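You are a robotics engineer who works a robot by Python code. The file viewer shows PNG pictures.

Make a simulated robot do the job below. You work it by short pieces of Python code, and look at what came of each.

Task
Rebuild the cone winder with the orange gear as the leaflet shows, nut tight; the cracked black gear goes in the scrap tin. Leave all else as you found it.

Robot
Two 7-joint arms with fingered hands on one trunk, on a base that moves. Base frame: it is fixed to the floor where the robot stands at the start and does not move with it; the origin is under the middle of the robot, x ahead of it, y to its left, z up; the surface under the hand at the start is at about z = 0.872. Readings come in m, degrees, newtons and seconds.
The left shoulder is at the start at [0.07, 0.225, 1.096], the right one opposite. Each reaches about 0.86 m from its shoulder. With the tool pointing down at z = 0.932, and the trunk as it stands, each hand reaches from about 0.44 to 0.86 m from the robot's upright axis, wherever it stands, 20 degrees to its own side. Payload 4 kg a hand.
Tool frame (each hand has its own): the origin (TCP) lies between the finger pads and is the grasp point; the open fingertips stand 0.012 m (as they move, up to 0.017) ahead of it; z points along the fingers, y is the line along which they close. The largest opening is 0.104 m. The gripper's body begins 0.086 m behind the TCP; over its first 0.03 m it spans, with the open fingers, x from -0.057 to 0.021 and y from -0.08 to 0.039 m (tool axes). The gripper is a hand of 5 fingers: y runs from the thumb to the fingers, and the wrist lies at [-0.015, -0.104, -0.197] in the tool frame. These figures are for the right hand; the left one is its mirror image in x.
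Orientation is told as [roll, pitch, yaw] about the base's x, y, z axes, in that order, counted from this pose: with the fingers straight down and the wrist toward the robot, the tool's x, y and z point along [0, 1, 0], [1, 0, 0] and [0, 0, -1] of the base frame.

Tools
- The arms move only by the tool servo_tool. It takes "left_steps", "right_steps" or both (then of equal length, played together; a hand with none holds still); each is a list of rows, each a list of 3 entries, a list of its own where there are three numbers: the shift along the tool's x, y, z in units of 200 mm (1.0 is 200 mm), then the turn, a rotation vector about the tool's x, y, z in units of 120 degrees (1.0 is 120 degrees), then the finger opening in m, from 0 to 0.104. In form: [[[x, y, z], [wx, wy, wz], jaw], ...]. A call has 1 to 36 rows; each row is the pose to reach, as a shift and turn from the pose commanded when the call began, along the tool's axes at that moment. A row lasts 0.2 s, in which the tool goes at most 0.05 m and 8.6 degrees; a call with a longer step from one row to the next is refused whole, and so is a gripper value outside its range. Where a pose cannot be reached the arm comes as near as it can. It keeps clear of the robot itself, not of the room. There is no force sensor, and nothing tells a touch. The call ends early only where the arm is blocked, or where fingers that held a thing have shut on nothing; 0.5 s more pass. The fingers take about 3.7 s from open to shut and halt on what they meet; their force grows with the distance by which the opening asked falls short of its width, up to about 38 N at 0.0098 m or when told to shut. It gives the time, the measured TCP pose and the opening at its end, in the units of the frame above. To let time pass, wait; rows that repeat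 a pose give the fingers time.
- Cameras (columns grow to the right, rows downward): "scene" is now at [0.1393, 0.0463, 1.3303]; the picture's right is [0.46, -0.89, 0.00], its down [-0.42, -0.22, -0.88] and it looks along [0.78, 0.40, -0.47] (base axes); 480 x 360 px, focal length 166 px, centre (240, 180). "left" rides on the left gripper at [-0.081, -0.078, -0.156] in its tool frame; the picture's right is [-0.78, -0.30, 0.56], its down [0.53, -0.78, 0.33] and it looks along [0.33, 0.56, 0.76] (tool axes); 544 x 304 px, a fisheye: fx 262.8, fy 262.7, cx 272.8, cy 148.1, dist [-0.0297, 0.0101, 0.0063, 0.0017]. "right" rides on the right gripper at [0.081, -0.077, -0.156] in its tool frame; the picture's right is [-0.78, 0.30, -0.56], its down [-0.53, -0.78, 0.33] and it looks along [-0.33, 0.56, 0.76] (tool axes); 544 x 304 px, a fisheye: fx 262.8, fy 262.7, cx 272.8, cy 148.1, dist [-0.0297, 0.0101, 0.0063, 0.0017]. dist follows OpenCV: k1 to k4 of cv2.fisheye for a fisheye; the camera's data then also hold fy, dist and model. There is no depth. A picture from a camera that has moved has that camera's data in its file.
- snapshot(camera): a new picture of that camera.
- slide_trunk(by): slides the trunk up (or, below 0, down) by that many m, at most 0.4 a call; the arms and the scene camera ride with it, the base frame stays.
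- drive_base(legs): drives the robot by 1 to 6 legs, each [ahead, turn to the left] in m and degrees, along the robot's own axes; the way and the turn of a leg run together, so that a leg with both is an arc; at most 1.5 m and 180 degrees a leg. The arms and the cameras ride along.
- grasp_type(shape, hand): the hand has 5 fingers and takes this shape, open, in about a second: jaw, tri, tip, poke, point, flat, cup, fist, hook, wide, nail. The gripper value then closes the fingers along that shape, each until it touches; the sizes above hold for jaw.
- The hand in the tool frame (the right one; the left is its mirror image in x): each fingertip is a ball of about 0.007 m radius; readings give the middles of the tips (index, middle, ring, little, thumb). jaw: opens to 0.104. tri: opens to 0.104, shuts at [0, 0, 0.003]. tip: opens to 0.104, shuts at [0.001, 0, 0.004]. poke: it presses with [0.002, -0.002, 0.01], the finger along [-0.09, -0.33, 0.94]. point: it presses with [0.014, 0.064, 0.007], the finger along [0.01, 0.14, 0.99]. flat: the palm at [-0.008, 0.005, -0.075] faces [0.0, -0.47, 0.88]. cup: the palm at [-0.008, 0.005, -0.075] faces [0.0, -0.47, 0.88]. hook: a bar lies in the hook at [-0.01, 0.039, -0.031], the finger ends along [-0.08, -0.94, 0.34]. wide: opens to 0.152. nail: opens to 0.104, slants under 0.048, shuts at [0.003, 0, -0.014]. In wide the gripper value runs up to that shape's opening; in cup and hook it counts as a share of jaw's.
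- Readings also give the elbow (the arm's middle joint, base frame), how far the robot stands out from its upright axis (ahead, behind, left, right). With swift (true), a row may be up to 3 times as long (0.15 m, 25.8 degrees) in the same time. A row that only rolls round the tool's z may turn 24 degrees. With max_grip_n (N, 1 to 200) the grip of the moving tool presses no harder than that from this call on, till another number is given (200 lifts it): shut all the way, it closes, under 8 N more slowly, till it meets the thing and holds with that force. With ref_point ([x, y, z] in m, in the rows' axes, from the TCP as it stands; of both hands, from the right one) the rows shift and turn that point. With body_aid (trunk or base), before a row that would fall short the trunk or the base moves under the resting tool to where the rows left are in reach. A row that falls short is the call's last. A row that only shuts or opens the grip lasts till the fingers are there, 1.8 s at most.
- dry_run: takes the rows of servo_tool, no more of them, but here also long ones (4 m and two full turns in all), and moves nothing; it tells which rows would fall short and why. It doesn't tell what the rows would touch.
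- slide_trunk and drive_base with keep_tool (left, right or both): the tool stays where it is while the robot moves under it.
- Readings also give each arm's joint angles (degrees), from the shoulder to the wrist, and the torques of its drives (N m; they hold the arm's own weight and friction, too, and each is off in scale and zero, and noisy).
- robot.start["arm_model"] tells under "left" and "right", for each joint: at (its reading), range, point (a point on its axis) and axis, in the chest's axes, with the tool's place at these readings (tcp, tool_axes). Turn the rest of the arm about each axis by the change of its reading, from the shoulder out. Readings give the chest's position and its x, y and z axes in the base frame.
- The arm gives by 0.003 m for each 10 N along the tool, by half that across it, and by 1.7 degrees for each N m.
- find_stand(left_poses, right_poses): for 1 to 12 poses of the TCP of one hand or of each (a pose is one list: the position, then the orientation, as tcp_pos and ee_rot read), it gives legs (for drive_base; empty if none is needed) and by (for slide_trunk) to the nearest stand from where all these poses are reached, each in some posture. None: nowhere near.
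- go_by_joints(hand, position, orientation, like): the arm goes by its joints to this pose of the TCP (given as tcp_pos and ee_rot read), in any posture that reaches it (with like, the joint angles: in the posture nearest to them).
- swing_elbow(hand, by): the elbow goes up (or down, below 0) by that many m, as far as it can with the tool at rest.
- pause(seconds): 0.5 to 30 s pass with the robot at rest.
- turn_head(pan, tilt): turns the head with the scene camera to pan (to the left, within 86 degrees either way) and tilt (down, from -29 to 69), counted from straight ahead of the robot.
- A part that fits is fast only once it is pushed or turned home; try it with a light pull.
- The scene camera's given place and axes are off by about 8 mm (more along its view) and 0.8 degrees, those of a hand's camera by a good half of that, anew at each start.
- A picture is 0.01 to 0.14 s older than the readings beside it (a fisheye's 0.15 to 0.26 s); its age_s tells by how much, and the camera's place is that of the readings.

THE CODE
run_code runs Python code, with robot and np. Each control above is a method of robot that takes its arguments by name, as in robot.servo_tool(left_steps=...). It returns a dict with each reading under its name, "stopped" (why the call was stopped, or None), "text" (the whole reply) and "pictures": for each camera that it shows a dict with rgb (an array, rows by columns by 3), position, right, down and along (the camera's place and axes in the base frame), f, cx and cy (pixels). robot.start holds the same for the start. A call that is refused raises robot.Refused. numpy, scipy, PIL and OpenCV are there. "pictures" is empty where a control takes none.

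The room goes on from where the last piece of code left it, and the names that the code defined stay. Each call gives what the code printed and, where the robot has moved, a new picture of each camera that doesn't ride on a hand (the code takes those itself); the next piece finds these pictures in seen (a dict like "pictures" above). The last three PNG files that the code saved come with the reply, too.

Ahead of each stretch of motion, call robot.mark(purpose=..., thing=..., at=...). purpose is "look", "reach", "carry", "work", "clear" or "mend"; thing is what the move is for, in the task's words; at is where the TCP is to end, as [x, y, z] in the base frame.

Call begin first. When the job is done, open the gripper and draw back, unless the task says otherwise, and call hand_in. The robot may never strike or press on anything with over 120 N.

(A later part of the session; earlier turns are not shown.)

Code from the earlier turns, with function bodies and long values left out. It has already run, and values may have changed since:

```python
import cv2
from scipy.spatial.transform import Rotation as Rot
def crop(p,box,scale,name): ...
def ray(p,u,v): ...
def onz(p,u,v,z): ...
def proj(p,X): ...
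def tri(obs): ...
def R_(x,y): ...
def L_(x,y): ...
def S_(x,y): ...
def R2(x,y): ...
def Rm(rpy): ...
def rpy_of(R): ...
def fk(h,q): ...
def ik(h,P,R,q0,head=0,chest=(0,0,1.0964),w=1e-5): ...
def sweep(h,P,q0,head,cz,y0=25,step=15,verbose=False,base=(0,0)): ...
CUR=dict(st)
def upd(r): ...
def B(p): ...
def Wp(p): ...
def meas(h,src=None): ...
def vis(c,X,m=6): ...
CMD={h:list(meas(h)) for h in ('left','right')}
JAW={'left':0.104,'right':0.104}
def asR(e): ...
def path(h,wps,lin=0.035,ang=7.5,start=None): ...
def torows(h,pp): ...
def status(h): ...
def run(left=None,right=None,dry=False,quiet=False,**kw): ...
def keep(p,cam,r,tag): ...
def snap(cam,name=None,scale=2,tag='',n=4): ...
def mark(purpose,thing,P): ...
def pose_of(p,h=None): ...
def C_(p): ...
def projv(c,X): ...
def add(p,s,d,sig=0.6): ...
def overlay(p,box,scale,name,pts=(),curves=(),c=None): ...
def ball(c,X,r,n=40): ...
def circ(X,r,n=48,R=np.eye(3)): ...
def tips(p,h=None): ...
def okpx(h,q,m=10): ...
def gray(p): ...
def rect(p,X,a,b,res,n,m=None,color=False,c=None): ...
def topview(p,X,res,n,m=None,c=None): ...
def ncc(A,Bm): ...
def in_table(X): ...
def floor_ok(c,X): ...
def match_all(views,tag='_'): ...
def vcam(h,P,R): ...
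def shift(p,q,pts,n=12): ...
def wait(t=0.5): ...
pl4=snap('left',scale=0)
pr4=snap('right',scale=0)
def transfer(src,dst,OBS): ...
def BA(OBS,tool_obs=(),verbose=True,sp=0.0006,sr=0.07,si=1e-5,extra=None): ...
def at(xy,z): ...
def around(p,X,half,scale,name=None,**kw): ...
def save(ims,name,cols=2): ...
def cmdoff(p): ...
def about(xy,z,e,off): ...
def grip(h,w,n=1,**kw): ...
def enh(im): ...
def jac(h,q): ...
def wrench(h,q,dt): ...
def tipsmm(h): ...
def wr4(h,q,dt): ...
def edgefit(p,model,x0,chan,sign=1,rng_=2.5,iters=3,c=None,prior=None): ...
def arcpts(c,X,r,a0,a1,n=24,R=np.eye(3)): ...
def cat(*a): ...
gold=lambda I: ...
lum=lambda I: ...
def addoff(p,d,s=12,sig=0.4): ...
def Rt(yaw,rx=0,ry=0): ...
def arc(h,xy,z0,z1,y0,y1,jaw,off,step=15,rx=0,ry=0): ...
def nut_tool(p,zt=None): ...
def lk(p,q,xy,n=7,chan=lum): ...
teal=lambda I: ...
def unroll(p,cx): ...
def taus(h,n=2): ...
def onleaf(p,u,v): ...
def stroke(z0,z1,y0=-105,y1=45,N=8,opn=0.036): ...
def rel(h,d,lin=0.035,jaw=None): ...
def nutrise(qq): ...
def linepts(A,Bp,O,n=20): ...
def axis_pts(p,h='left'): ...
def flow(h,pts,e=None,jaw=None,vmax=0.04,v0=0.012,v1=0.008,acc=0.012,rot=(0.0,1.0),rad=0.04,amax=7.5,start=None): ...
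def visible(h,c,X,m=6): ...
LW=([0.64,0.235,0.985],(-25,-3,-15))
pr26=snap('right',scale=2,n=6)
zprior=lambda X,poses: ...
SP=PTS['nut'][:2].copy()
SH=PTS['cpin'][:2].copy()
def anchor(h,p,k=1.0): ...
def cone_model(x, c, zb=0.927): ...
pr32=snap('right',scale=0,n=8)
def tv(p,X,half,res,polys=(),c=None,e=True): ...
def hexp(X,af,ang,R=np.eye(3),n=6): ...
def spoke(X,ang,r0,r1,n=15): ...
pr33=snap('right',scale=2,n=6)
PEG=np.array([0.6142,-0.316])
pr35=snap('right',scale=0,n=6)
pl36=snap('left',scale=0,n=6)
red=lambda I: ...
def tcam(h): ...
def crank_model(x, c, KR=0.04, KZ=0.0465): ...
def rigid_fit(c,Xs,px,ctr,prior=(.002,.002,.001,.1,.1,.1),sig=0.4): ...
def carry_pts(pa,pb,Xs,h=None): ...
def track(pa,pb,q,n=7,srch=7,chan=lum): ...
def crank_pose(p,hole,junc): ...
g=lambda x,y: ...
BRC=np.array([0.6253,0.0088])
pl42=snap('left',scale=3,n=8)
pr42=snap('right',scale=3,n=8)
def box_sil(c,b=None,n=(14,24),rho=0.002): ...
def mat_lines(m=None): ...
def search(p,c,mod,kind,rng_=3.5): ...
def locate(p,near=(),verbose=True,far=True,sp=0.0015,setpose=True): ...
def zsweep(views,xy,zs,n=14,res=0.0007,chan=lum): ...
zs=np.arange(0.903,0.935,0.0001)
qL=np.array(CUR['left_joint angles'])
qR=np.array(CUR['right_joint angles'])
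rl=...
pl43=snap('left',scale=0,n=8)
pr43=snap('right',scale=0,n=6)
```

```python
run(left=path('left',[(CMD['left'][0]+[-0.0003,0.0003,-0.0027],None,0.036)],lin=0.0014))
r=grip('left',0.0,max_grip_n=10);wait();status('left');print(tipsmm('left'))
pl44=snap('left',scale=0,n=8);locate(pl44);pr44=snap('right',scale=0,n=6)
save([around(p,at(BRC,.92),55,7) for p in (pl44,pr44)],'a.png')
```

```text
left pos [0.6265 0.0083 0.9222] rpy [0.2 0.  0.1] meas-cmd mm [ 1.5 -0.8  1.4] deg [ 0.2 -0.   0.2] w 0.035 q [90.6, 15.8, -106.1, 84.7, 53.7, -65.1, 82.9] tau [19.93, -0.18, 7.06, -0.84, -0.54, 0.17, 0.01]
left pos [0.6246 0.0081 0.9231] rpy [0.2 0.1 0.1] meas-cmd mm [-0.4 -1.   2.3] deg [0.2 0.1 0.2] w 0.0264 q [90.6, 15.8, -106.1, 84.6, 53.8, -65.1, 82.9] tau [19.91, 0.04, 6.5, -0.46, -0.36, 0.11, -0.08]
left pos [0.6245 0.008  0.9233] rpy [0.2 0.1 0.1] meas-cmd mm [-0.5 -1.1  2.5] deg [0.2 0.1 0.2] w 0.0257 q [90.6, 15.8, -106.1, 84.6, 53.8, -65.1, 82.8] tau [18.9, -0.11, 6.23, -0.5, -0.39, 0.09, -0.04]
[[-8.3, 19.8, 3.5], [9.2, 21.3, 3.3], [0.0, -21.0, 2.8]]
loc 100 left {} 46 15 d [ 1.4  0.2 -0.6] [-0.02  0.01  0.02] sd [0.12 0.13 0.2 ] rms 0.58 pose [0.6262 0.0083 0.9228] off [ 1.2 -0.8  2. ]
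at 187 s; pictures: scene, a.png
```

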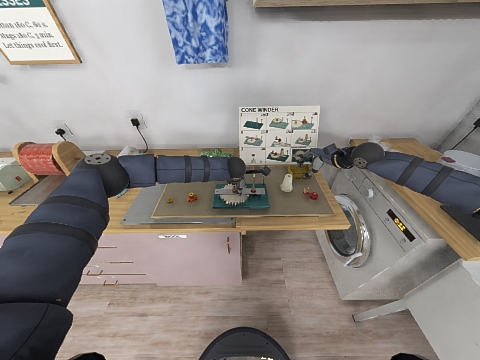

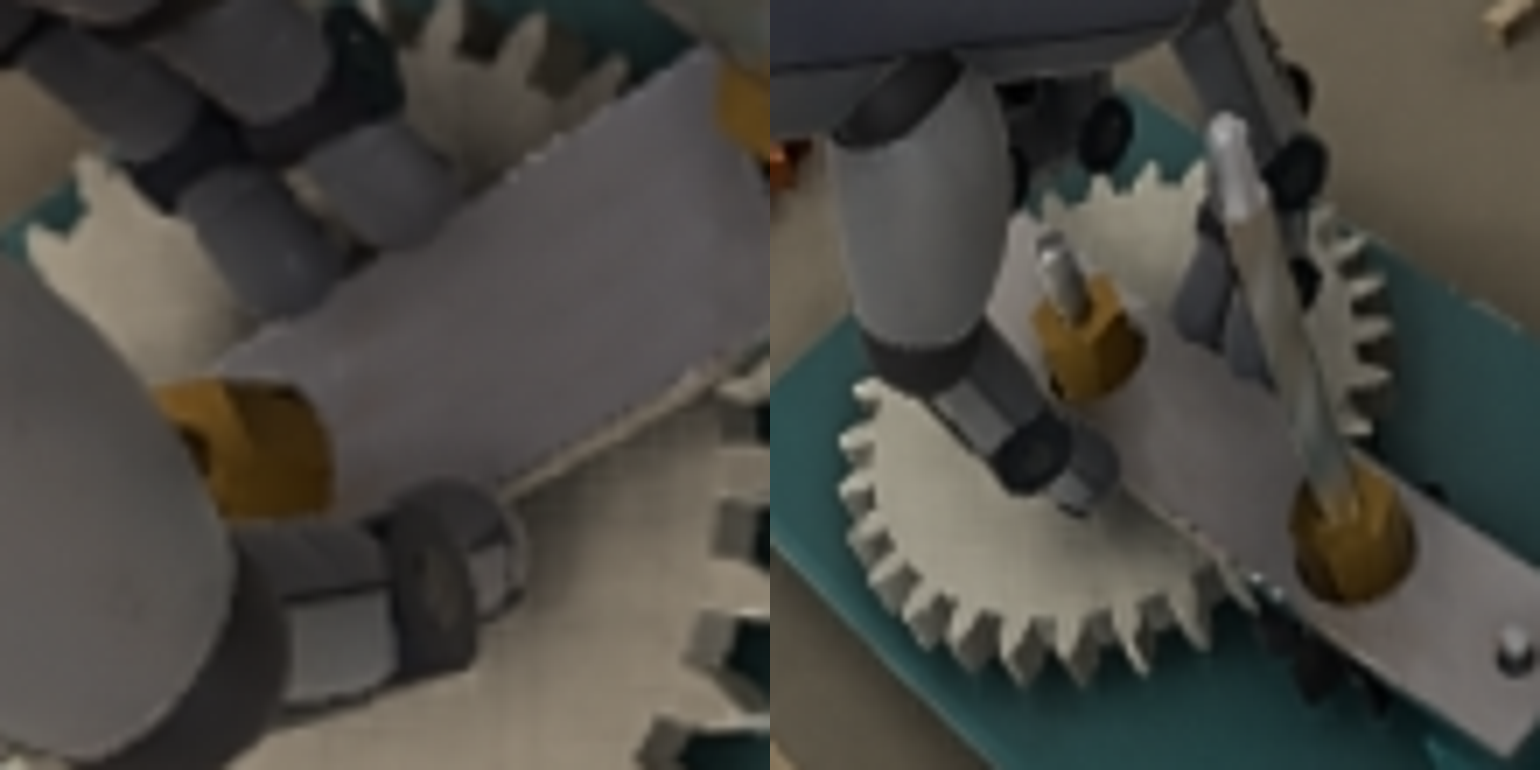

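```python
mark('carry','bridge',[0.80,0.0,0.898])
BR_GRASP=pl44['pose']
run(left=path('left',[(CMD['left'][0]+[0.0003,0,0.009],None,None)],lin=0.002));print(tipsmm('left'))
pl45=snap('left',scale=0,n=4);wait();status('left');print(tipsmm('left'))
pl46=snap('left',scale=0,n=8);locate(pl46);pr46=snap('right',scale=0,n=6)
save([overlay(p,(220,40,440,230),3.5,None) for p in (pl44,pl46)]+[overlay(p,(20,105,152,219),770/132,None) for p in (pr44,pr46)],'a.png')
```

```text
left pos [0.6253 0.0095 0.932 ] rpy [ 0.2  0.1 -0.2] meas-cmd mm [0.  0.4 2.2] deg [ 0.2  0.1 -0.1] w 0.0182 q [91.8, 16.0, -106.2, 85.1, 55.0, -65.0, 82.2] tau [19.88, 0.6, 7.18, -0.86, -0.62, 0.24, -0.03]
[[-8.0, 9.4, 2.5], [9.1, 11.2, 1.1], [-1.1, -5.2, -1.1]]
left pos [0.6255 0.0078 0.9314] rpy [ 0.2  0.1 -0.4] meas-cmd mm [ 0.2 -1.3  1.6] deg [ 0.2  0.1 -0.3] w 0.0001 q [91.7, 16.0, -106.2, 85.2, 54.9, -65.0, 82.3] tau [19.71, 0.2, 6.97, -0.43, -0.57, -0.08, -0.01]
[[-7.7, 4.1, 4.6], [9.5, 5.7, 2.2], [0.2, -4.4, 1.5]]
loc 103 left {} 44 15 d [1.2 0.2 0.2] [-0.02  0.02  0.04] sd [0.13 0.14 0.22] rms 0.57 pose [0.6269 0.0087 0.931 ] off [ 1.6 -0.4  1.2]
at 190 s; pictures: scene, a.png
```

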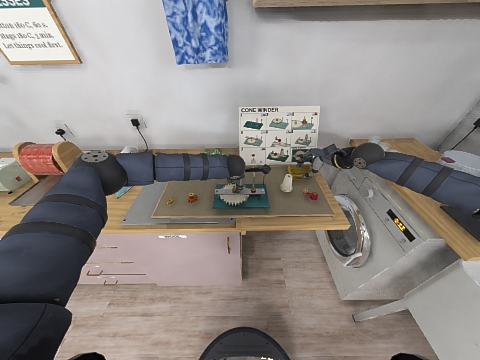

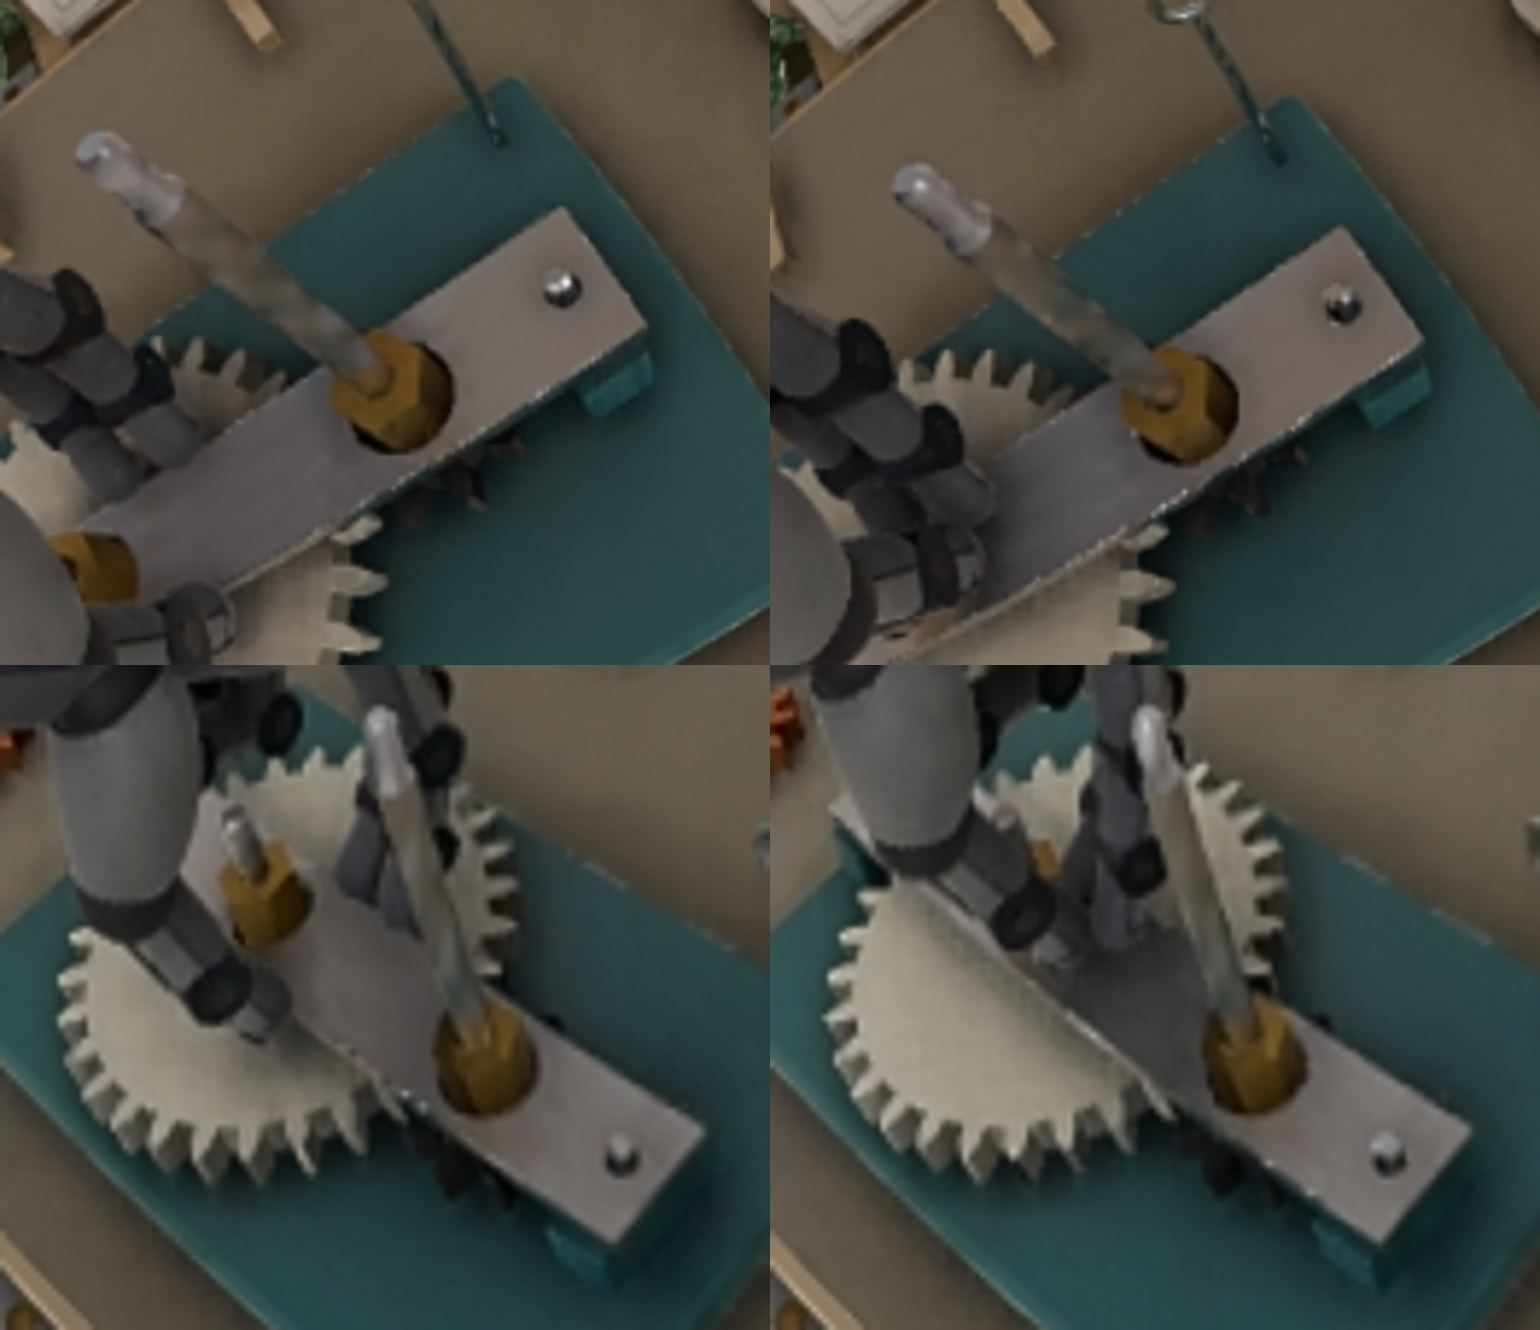

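```python
mark('mend','bridge',at(BRC,0.92))
run(left=path('left',[(CMD['left'][0]+[0,0,0.014],None,0.03)],lin=0.007),quiet=True)
r=upd(robot.grasp_type(shape='nail',hand='left'));JAW['left']=0.104;print(r['left_fingertips'],r['left_width'])
grip('left',0.042);wait();print(CUR['left_fingertips'],CUR['left_width'])
pl47=snap('left',scale=0,n=8);locate(pl47);pr47=snap('right',scale=0,n=8);locate(pr47)
save([overlay(pl47,(180,100,330,270),5,None,curves=[ball(C_(pl47),t,.007) for t in tips(pl47)]),overlay(pr47,(0,40,150,210),5,None,curves=[ball(C_(pr47),t,.007) for t in tips(pl47)])],'a.png')
```

```text
[[-0.0009, 0.0582, 0.0033], [0.0096, -0.0034, -0.0434], [0.0256, -0.0074, -0.0562], [0.0361, -0.0078, -0.0621], [-0.0009, -0.0588, 0.0025]] 0.0979
left pos [0.6246 0.008  0.9451] rpy [ 0.2  0.1 -0.3] meas-cmd mm [-0.7 -1.1  1.3] deg [ 0.2  0.1 -0.2] w 0.0419 q [92.8, 16.3, -105.3, 85.8, 56.0, -66.2, 81.6] tau [20.22, 0.44, 7.23, -0.93, -0.6, 0.21, -0.01]
[[-0.0011, 0.0272, -0.0135], [0.0084, -0.0032, -0.0478], [0.0256, -0.0074, -0.0562], [0.0363, -0.008, -0.061], [-0.0014, -0.0285, -0.0156]] 0.0428
loc 105 left {} 47 16 d [ 0.3  0.1 -0.3] [-0.02  0.01  0.04] sd [0.13 0.15 0.23] rms 0.54 pose [0.6255 0.0081 0.9443] off [ 0.2 -1.   0.5]
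loc 106 right {'leaf': 32} 45 31 d [ 1.7  0.7 -0.1] [ 0.05  0.01 -0.  ] sd [0.21 0.23 0.28] rms 0.37 pose [ 0.6318 -0.2368  1.0212] off [ 1.8 -1.8  1.2]
at 194 s; pictures: scene, a.png
```

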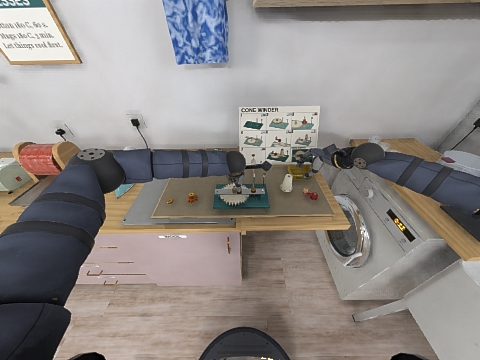

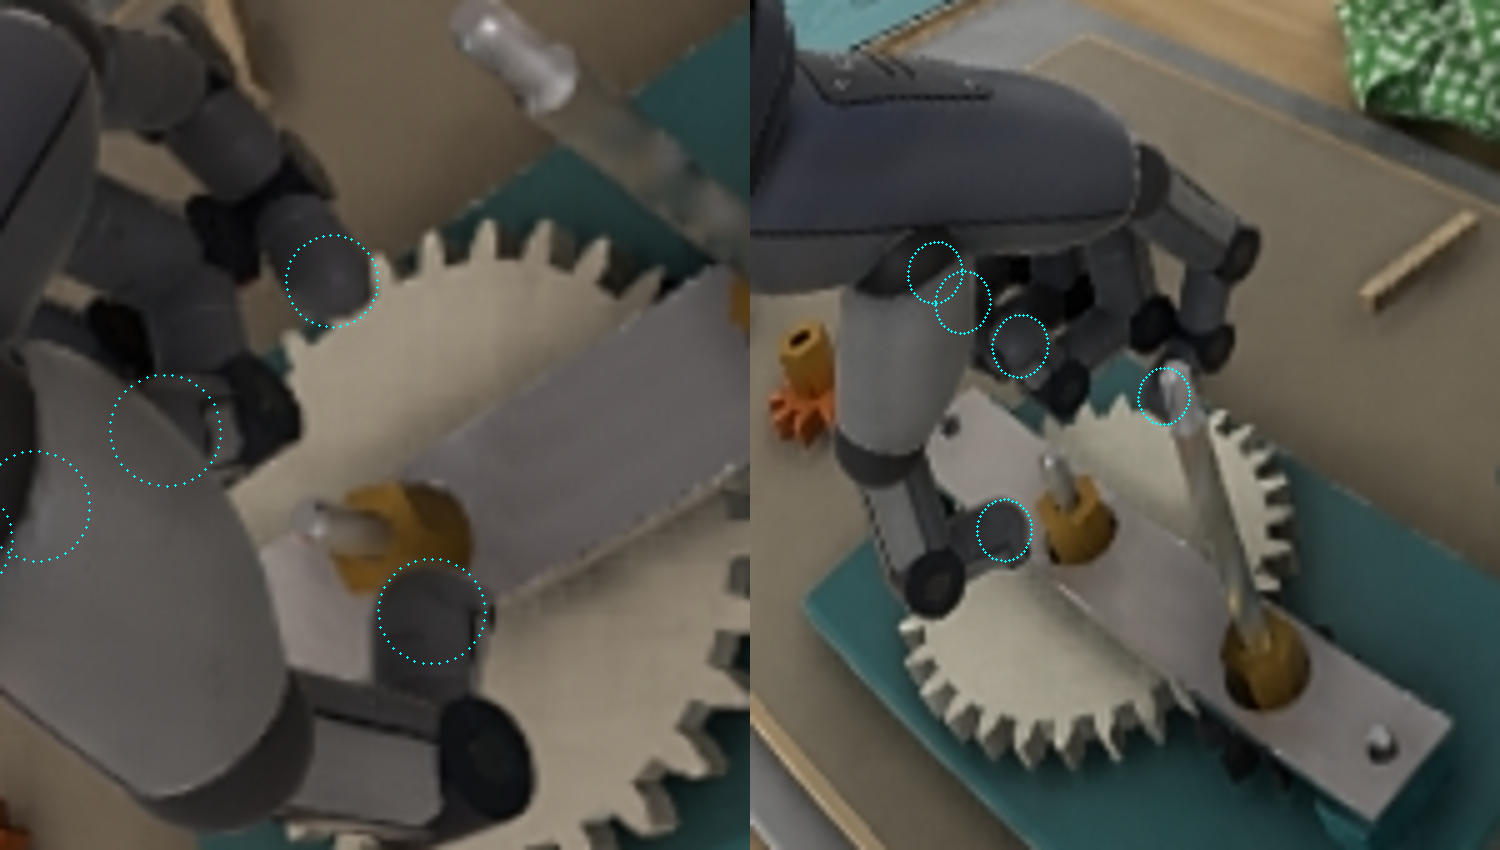

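```python
c=C_(pr47);P,R=pl47['pose']
for nm,(x_,y_),xt in (('mid DIP',(1065,392),0.0),('mid DIP low',(1072,413),0.004),('idx DIP',(1213,345),-0.009),('thumb IP',(935,587),-0.011),('thumb IP low',(945,615),-0.008)):
    d=ray(c,(x_-750)/5-.5,40+y_/5-.5);o=R.T@(c['position']-P);d=R.T@d;print(nm,(o+d*(xt-o[0])/d[0])*1000)
anchor('left',pl47)
BRG=np.array([0.6259,0.0126])
run(left=flow('left',[at(BRG,0.93),at(BRG,0.912)],None,None,vmax=0.012,v0=0.008,v1=0.003,acc=0.003));wait()
pl48=snap('left',scale=0,n=8);locate(pl48);print(CUR['left_fingertips']);pr48=snap('right',scale=0,n=8)
save([overlay(pl48,(180,100,330,270),5,None),overlay(pr48,(0,80,107,201),750/107,None)[:850].copy() if False else cv2.resize(overlay(pr48,(0,80,105,199),7,None),(750,850))],'a.png')
```

```text
mid DIP [  0.       0.7513 -34.9029]
mid DIP low [  4.       2.4197 -24.9393]
idx DIP [ -9.      41.2065 -23.8157]
thumb IP [-11.     -53.0991 -26.4353]
thumb IP low [ -8.     -53.6685 -15.383 ]
left pos [0.6258 0.0115 0.9138] rpy [ 0.4  0.2 -0.3] meas-cmd mm [-0.1 -1.1  1.8] deg [ 0.4  0.2 -0.2] w 0.0428 q [90.4, 16.0, -107.5, 84.3, 53.5, -63.4, 83.0] tau [18.53, 0.59, 5.39, -0.65, -0.28, -0.22, -0.04]
loc 107 left {} 45 12 d [ 1.9 -0.4 -0.4] [0.01 0.01 0.01] sd [0.12 0.13 0.21] rms 0.63 pose [0.6277 0.0117 0.914 ] off [ 1.8 -0.9  2. ]
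[[-0.0011, 0.0272, -0.0135], [0.009, -0.0044, -0.0465], [0.0256, -0.0074, -0.0562], [0.0371, -0.0074, -0.0602], [-0.0014, -0.0285, -0.0156]]
at 196 s; pictures: scene, a.png
```

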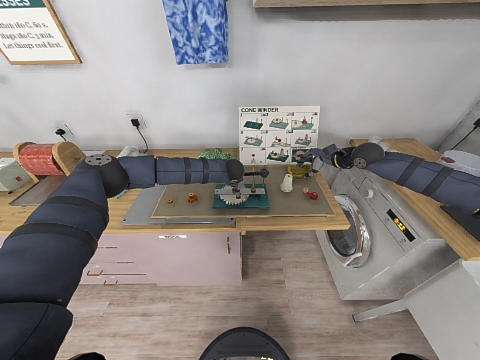

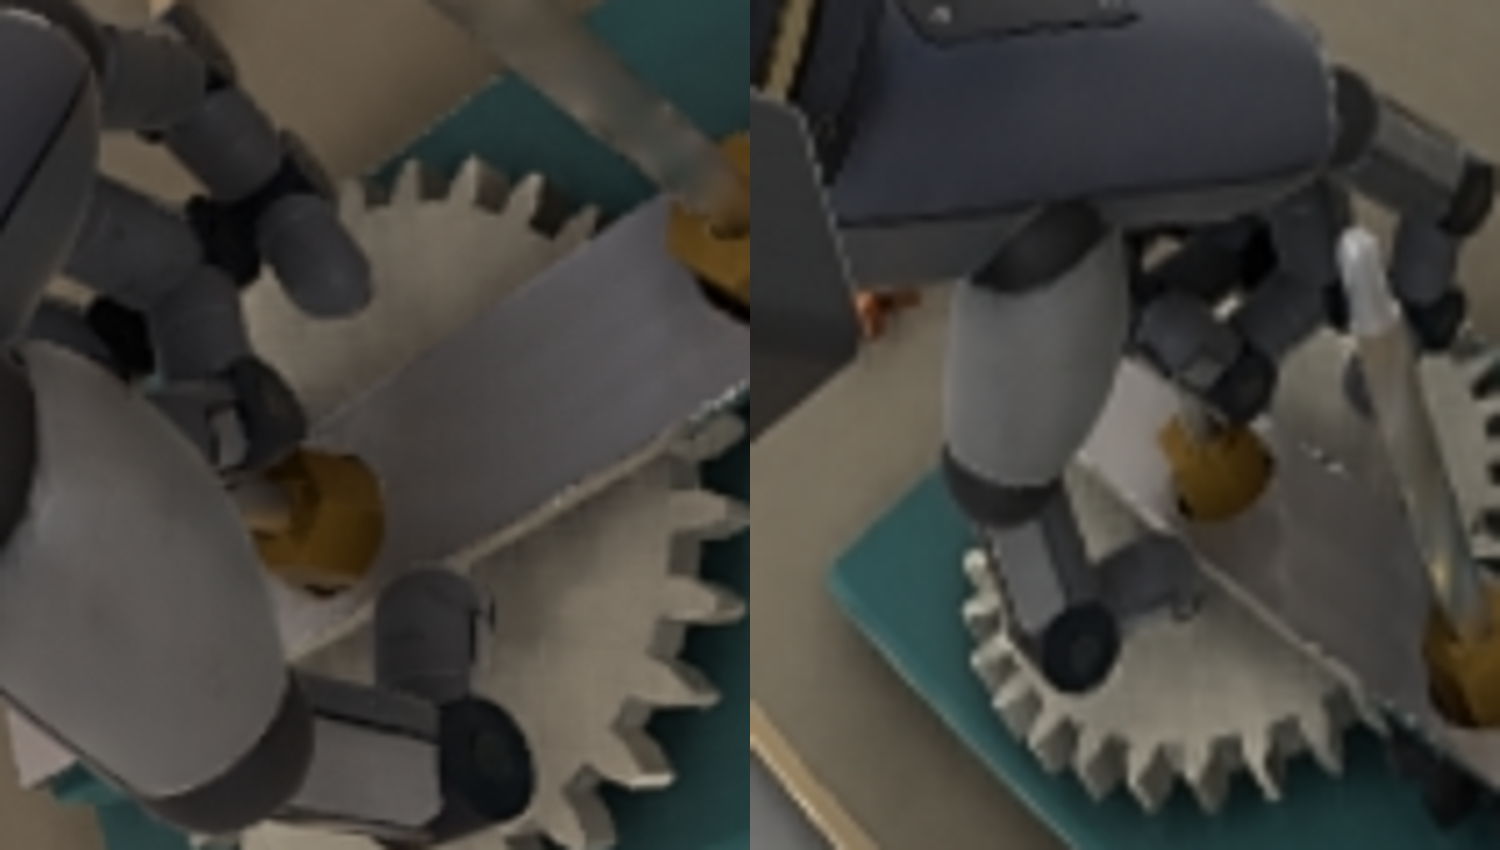

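```python
locate(pr48);P,R=pl48['pose']
def sideview(p,X,half,res,marks=()):
    n=int(half/res);im=enh(rect(p,X,[1,0,0],[0,0,-1],res,n,n,True))
    for Q in marks:
        for q in np.atleast_2d(Q): cv2.circle(im,(int(round(n+(q[0]-X[0])/res)),int(round(n-(q[2]-X[2])/res))),1,(0,255,255),-1)
    return im
T=tips(pl48)
ims=[enh(around(p,T[k],20,15,curves=[ball(C_(p),T[k],.007)])) for k in (4,0) for p in (pl48,pr48)]
save(ims,'a.png')
def gear_out(x,c,N=32,zt=None):
    # tooth flanks and tips on the far side only (top edge is the outline there)
    out=[]
    for k in range(N):
        a=x[3]+2*np.pi*k/N;o=np.array([np.cos(a),np.sin(a),0]);out.append((at(x[:2],x[2])+o*x[4])[None])
    return np.vstack(out)
save([tv(p,at(SH+[0.04,-0.01],0.9105),0.04,0.00015) for p in (pl42,pr42,pr33,pl36)],'b.png')
```

```text
loc 108 right {'leaf': 32} 45 30 d [0.9 0.5 0.2] [ 0.05  0.02 -0.01] sd [0.2  0.22 0.27] rms 0.35 pose [ 0.6316 -0.2371  1.0213] off [ 1.6 -2.1  1.3]
at 196 s; pictures: a.png, b.png
```

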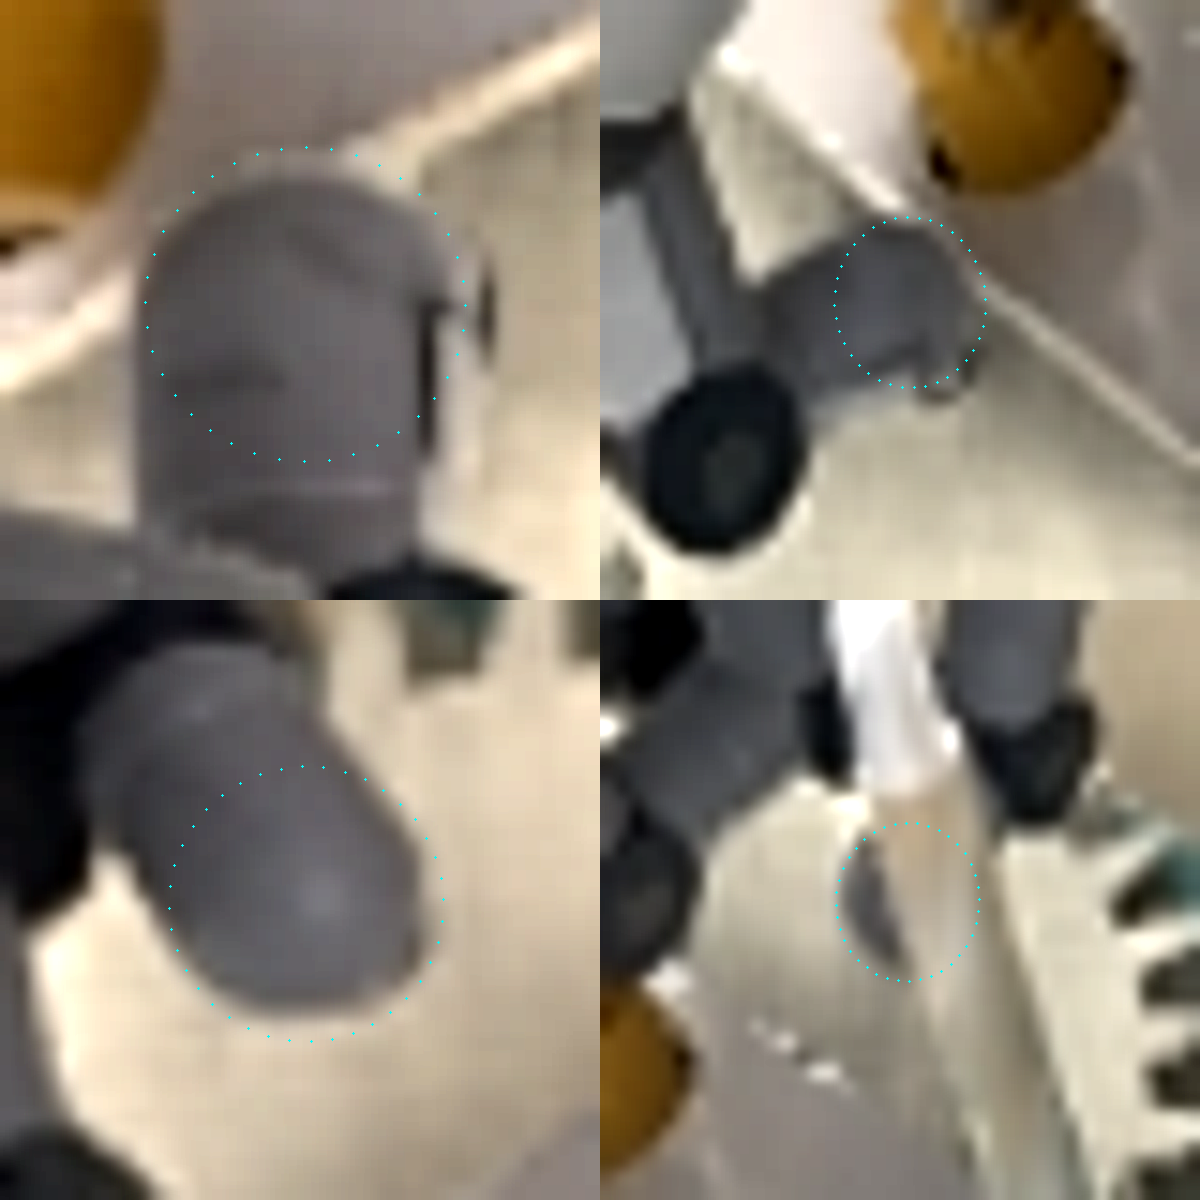

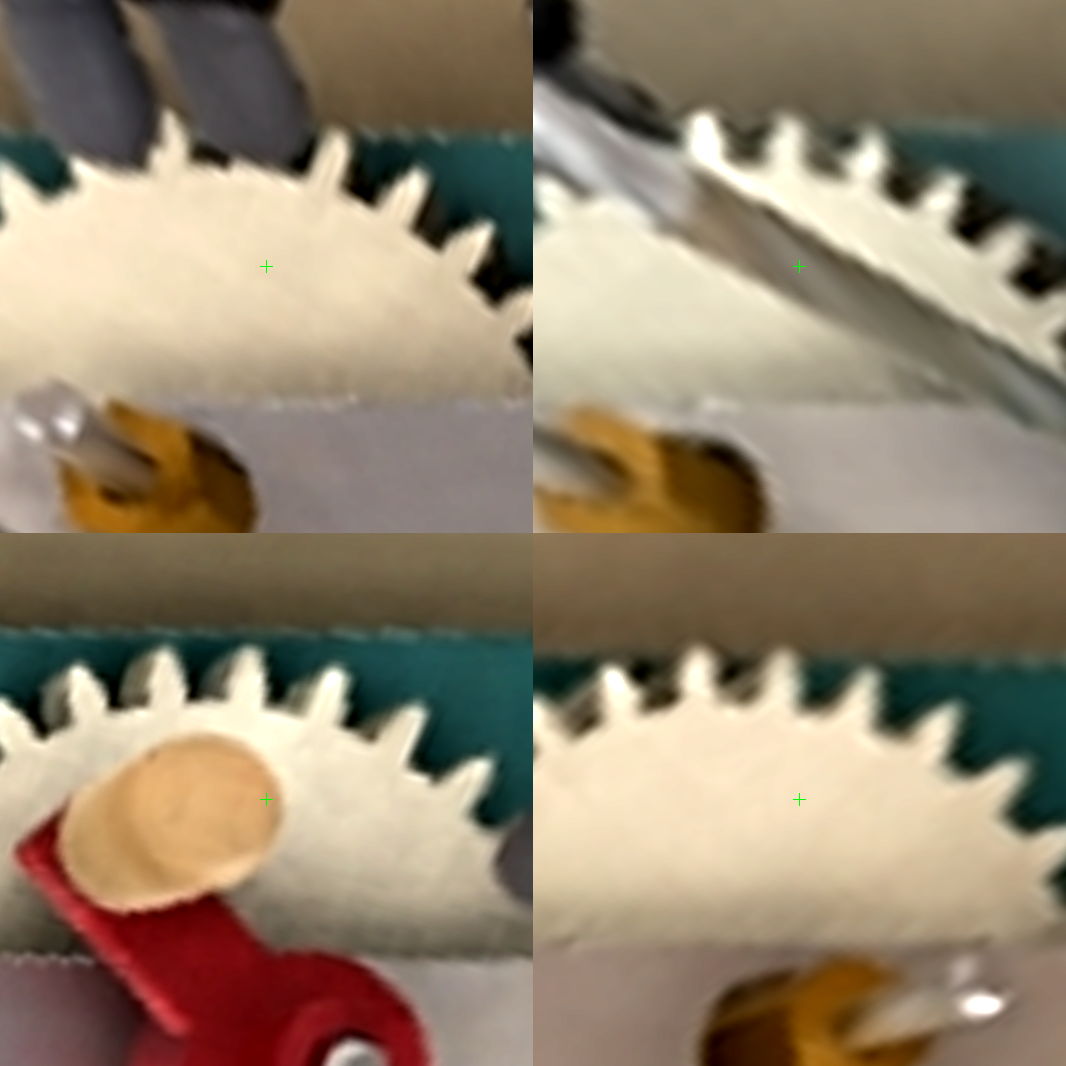

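```python
mark('mend','bridge',LW[0])
P=CMD['left'][0]
run(left=flow('left',[at(P,0.985),LW[0]],LW[1],0.046,vmax=0.035,v0=0.008,rot=(0.35,1)))
BE=np.array([0.6252,-0.0725]);RE=(12,0,0);TOFF=np.array([0.0007,-0.0003,0.0035])
mark('reach','bridge',about(BE,0.916,RE,TOFF))
r=upd(robot.grasp_type(shape='tip',hand='right'));JAW['right']=0.104
grip('right',0.044,quiet=True)
anchor('right',pr48,0.5)
pp=flow('right',[[0.62,-0.10,1.02],about(BE+[0,-.005],0.995,RE,TOFF),about(BE+[0,-.002],0.955,RE,TOFF)],RE,0.044,vmax=0.03,v0=0.01,v1=0.006,rot=(0,0.7),acc=0.006,rad=0.025)
RING=np.array([0.6747,-0.0996,0.968])
print(np.round([np.r_[p[0],(p[1].T@(at(SP,1.013)-p[0])),p[1].T@(RING-p[0])] for p in pp],3))
run(right=pp,dry=True);run(right=pp);wait();print(CUR['right_fingertips'])
pr49=snap('right',scale=2,n=8);locate(pr49);pl49=snap('left',scale=0,n=6);locate(pl49)
around(pl49,at(SP,0.96),70,8,'a.png');
```

```text
left pos [0.6425 0.2363 0.9875] rpy [-24.9  -3.  -15.2] meas-cmd mm [2.5 1.3 2.5] deg [ 0.1  -0.03 -0.19] w 0.0452 q [85.5, 55.6, -92.2, 82.4, 105.9, -40.1, 11.0] tau [17.52, 0.55, 7.91, 0.24, 0.19, 0.84, 0.02]
[[ 0.63  -0.224  1.021  0.158  0.008  0.074  0.088  0.044  0.103]
 [ 0.628 -0.206  1.021  0.143  0.007  0.064  0.075  0.045  0.093]
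 [ 0.627 -0.183  1.02   0.124  0.006  0.051  0.057  0.046  0.082]
 [ 0.624 -0.156  1.02   0.099  0.005  0.038  0.035  0.048  0.07 ]
 [ 0.622 -0.127  1.02   0.073  0.005  0.027  0.012  0.051  0.059]
 [ 0.621 -0.099  1.016  0.048  0.004  0.013 -0.011  0.053  0.047]
 [ 0.625 -0.082  0.999  0.035  0.001 -0.007 -0.023  0.05   0.027]
 [ 0.625 -0.078  0.98   0.034 -0.    -0.026 -0.024  0.049  0.008]
 [ 0.626 -0.077  0.967  0.036 -0.    -0.04  -0.022  0.049 -0.006]
 [ 0.626 -0.076  0.958  0.037 -0.    -0.048 -0.021  0.049 -0.014]]
10 rows every row is in reach
right fingertips at the last pose, as now bent (base frame): [[0.624, 0.208, 0.954], [0.603, 0.177, 1.002], [0.607, 0.159, 1.008], [0.61, 0.148, 1.011], [0.571, 0.183, 0.955]]
right pos [ 0.6251 -0.0785  0.9587] rpy [12.   0.1 -0.1] meas-cmd mm [-0.4 -2.6  0.4] deg [ 0.   0.1 -0.1] w 0.0442 q [85.5, 33.5, -93.7, 94.5, -125.5, 59.0, -104.7] tau [18.71, -0.06, 9.17, 1.09, -0.62, -0.4, -0.06]
[[0.0002, 0.0292, 0.0037], [-0.0089, -0.0031, -0.047], [-0.0244, -0.0076, -0.0557], [-0.0358, -0.0091, -0.0612], [-0.0003, -0.0301, 0.0031]]
loc 109 right {'leaf': 35} 43 24 d [-0.6  0.4 -0.7] [ 0.05  0.03 -0.07] sd [0.11 0.22 0.23] rms 0.45 pose [ 0.6251 -0.0778  0.9582] off [-0.4 -1.9 -0. ]
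loc 110 left {'leaf': 5, 'floo': 4} 58 48 d [-0.  -0.9 -0.3] [ 0.04 -0.08 -0.01] sd [0.21 0.21 0.27] rms 0.57 pose [0.6427 0.236  0.9876] off [2.7 1.  2.6]
at 204 s; pictures: scene, right.png, a.png
```

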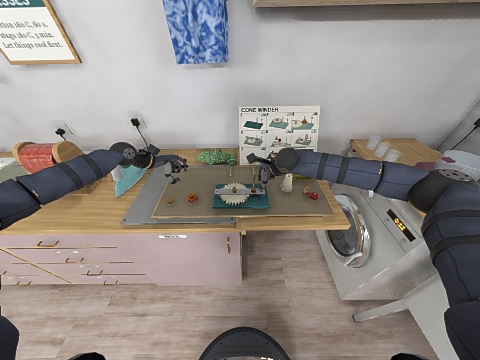

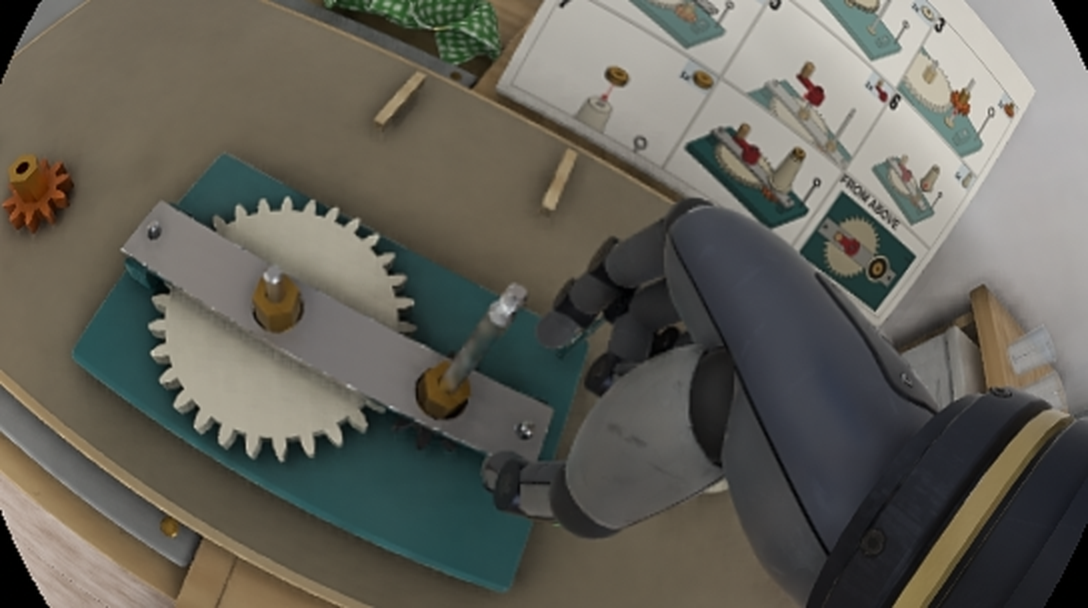

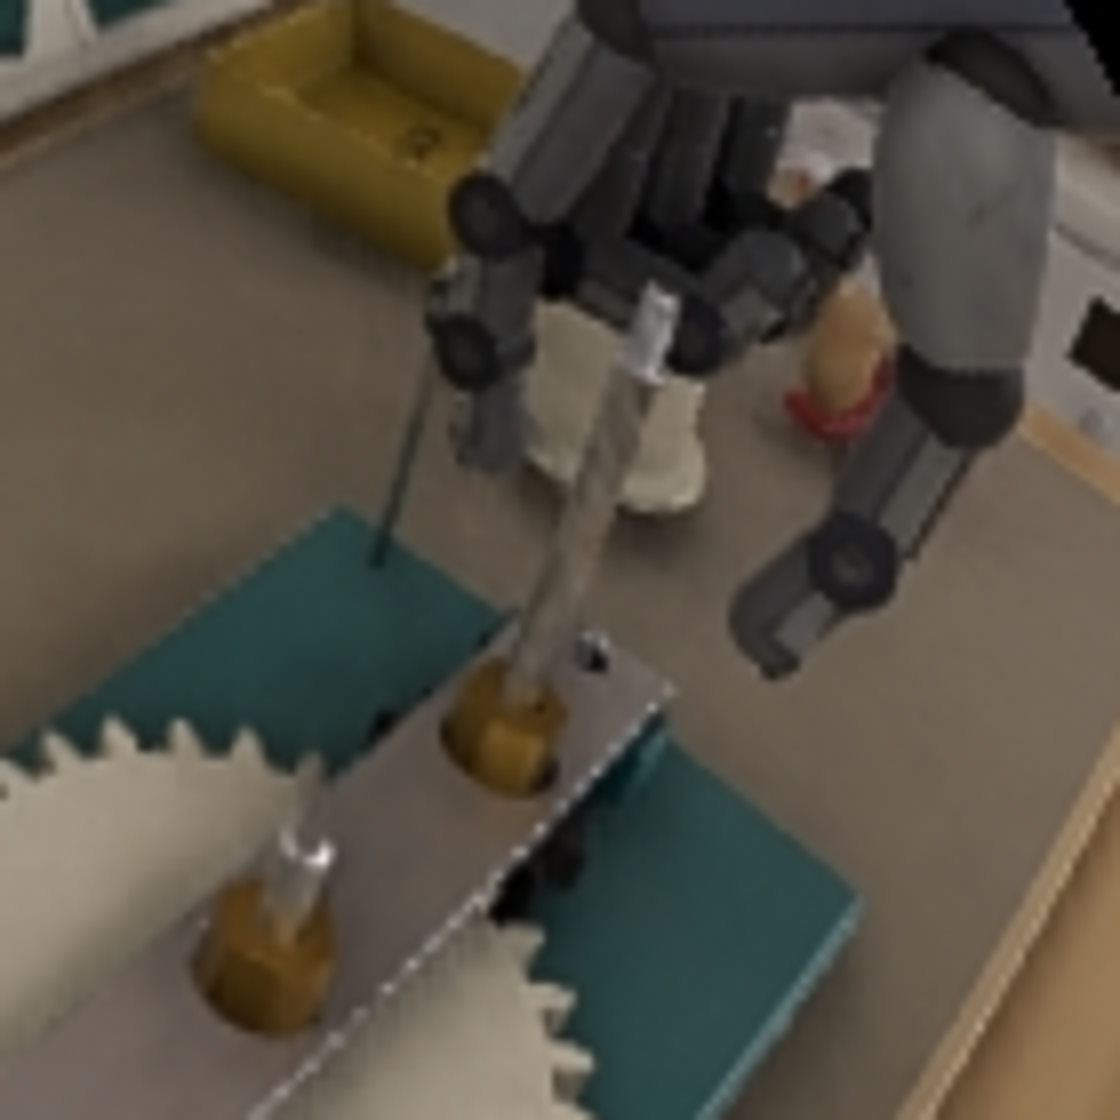

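```python
anchor('right',pr49)
run(right=flow('right',[about(BE,0.935,RE,TOFF),about(BE,0.9158,RE,TOFF)],None,0.04,vmax=0.01,v0=0.008,v1=0.003,acc=0.003));wait()
pr50=snap('right',scale=0,n=8);locate(pr50);print(tipsmm('right'))
save([tv(pr49,at(SH,0.930),0.03,0.0001),tv(pr49,at(SP,0.930),0.03,0.0001),tv(pr50,at(BE,0.9145),0.045,0.00015,[circ(t,.007) for t in np.array(tips(pr50))[[0,4]]]),tv(pr49,at(SP,0.9105),0.045,0.00015,[circ(t,.007) for t in np.array(tips(pr50))[[0,4]]])],'a.png')
print(np.array(tips(pr50))[[0,4]])
```

```text
right pos [ 0.6238 -0.0719  0.9184] rpy [12.   0.  -0.1] meas-cmd mm [-1.7  2.1 -0.7] deg [ 0.   0.  -0.1] w 0.0403 q [81.5, 31.9, -95.2, 92.3, -130.1, 56.1, -102.4] tau [18.05, -0.58, 8.74, 1.28, -0.63, -0.43, -0.06]
loc 111 right {'leaf': 30} 44 19 d [ 1.6  1.1 -0.9] [ 0.07  0.06 -0.09] sd [0.1  0.19 0.2 ] rms 0.55 pose [ 0.6257 -0.0715  0.9173] off [ 0.2  2.4 -1.8]
[[0.0, 27.0, 3.9], [-9.7, -4.1, -46.6], [0.2, -28.6, 3.3]]
[[ 0.6527 -0.0707  0.9135]
 [ 0.5971 -0.0705  0.9141]]
at 206 s; pictures: scene, a.png
```

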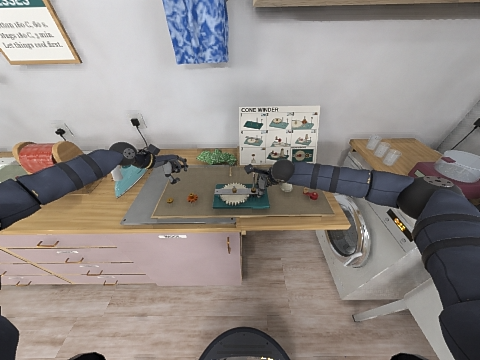

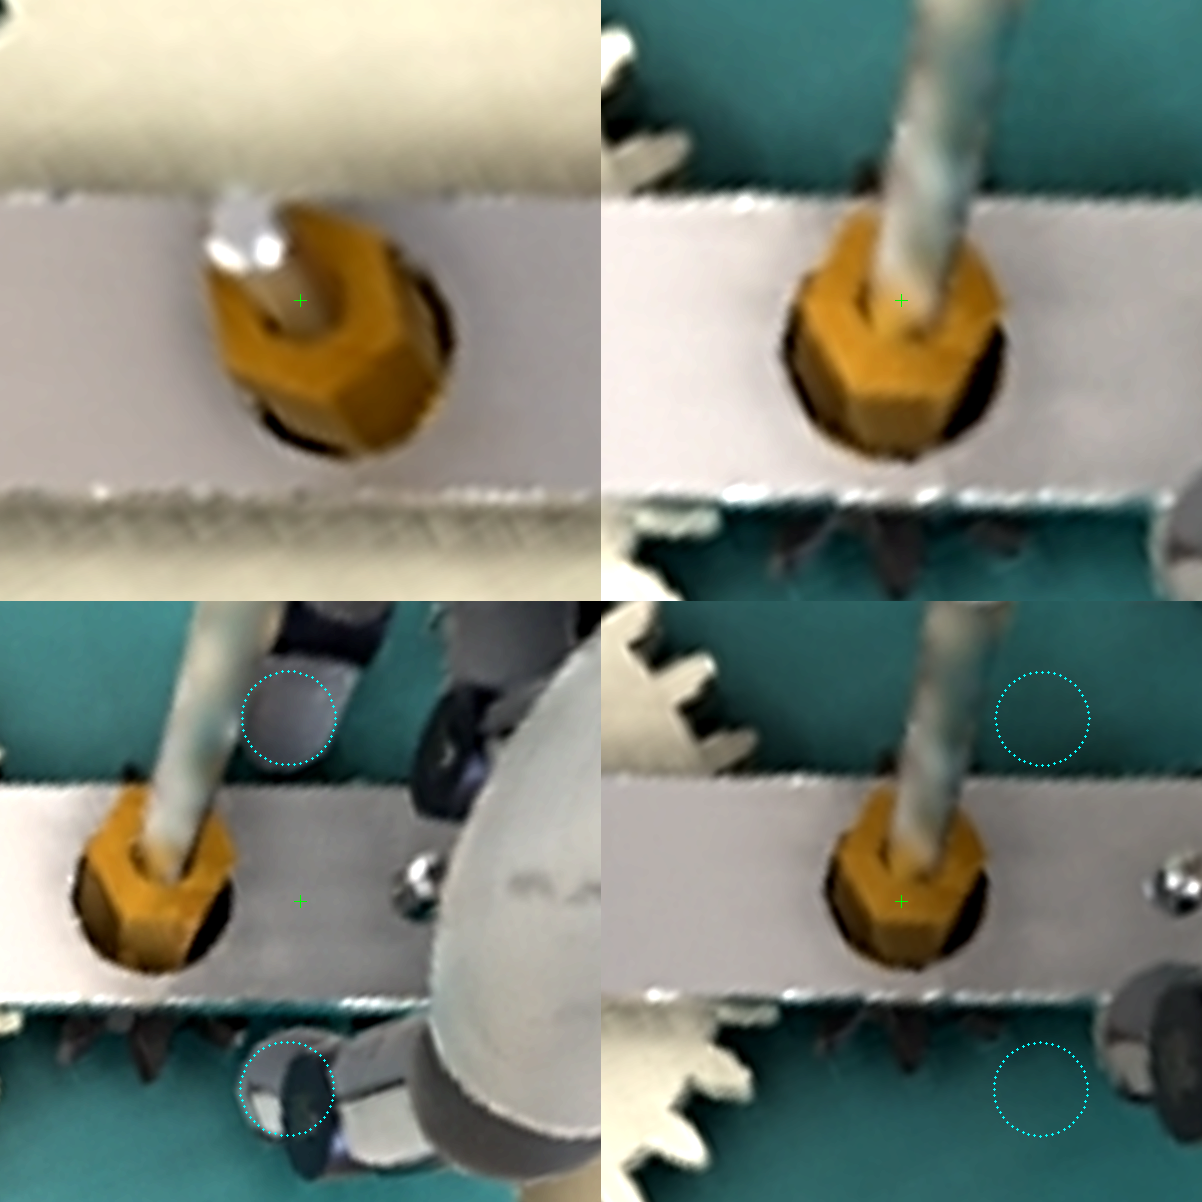

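```python
anchor('right',pr50)
P=about(BE,0.9158,RE,TOFF)
run(right=[(P,CMD['right'][1],0.04),(P,CMD['right'][1],0.0)],max_grip_n=10);wait();status('right');print(tipsmm('right'))
pr51=snap('right',scale=0,n=6);locate(pr51)
mark('work','bridge',P+[-0.005,0.001,0.02])
run(right=path('right',[(P+[0,0.0003,0.007],None,None)],lin=0.002));wait();status('right');print(tipsmm('right'))
pr52=snap('right',scale=0,n=6);locate(pr52)
save([overlay(p,(40,80,320,260),5,None) for p in (pr51,pr52)],'a.png',1)
```

```text
right pos [ 0.6254 -0.075   0.919 ] rpy [12.   0.  -0.1] meas-cmd mm [-0.1 -1.1 -0.1] deg [ 0.   0.  -0.1] w 0.0283 q [81.6, 32.2, -95.1, 92.4, -130.0, 56.0, -102.7] tau [18.33, -0.97, 8.72, 0.54, -0.53, -0.35, -0.1]
right pos [ 0.6254 -0.0749  0.919 ] rpy [12.   0.  -0.1] meas-cmd mm [-0.1 -1.  -0.1] deg [ 0.   0.  -0.1] w 0.028 q [81.6, 32.2, -95.1, 92.4, -130.0, 56.0, -102.7] tau [18.47, -0.36, 9.0, 1.31, -0.47, -0.31, -0.04]
[[0.2, 19.9, 4.1], [-9.3, -3.1, -55.9], [-0.2, -21.7, 2.9]]
loc 112 right {'leaf': 30} 44 19 d [ 0.4  0.4 -0.7] [ 0.05  0.06 -0.14] sd [0.1  0.19 0.2 ] rms 0.54 pose [ 0.6263 -0.074   0.9181] off [ 0.8 -0.1 -1. ]
right pos [ 0.6251 -0.0746  0.9287] rpy [12.   0.  -0.1] meas-cmd mm [-0.4 -1.   2.6] deg [ 0.   0.  -0.1] w 0.0274 q [82.5, 32.4, -94.8, 92.8, -128.9, 56.7, -103.2] tau [19.07, -1.53, 9.25, 0.9, -0.6, -0.36, -0.08]
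right pos [ 0.6252 -0.0745  0.9285] rpy [12.   0.  -0.1] meas-cmd mm [-0.3 -0.9  2.4] deg [ 0.   0.  -0.1] w 0.0274 q [82.5, 32.4, -94.8, 92.8, -129.0, 56.7, -103.2] tau [18.68, -0.69, 8.95, 0.9, -0.62, -0.43, -0.05]
[[0.2, 19.9, 4.1], [-9.1, -3.0, -57.7], [-0.2, -21.7, 2.9]]
loc 113 right {'leaf': 32} 45 19 d [ 0.9  0.5 -0.6] [ 0.01  0.01 -0.05] sd [0.1  0.2  0.21] rms 0.52 pose [ 0.6264 -0.0742  0.9272] off [ 0.9 -0.6  1.1]
at 210 s; pictures: scene, a.png
```

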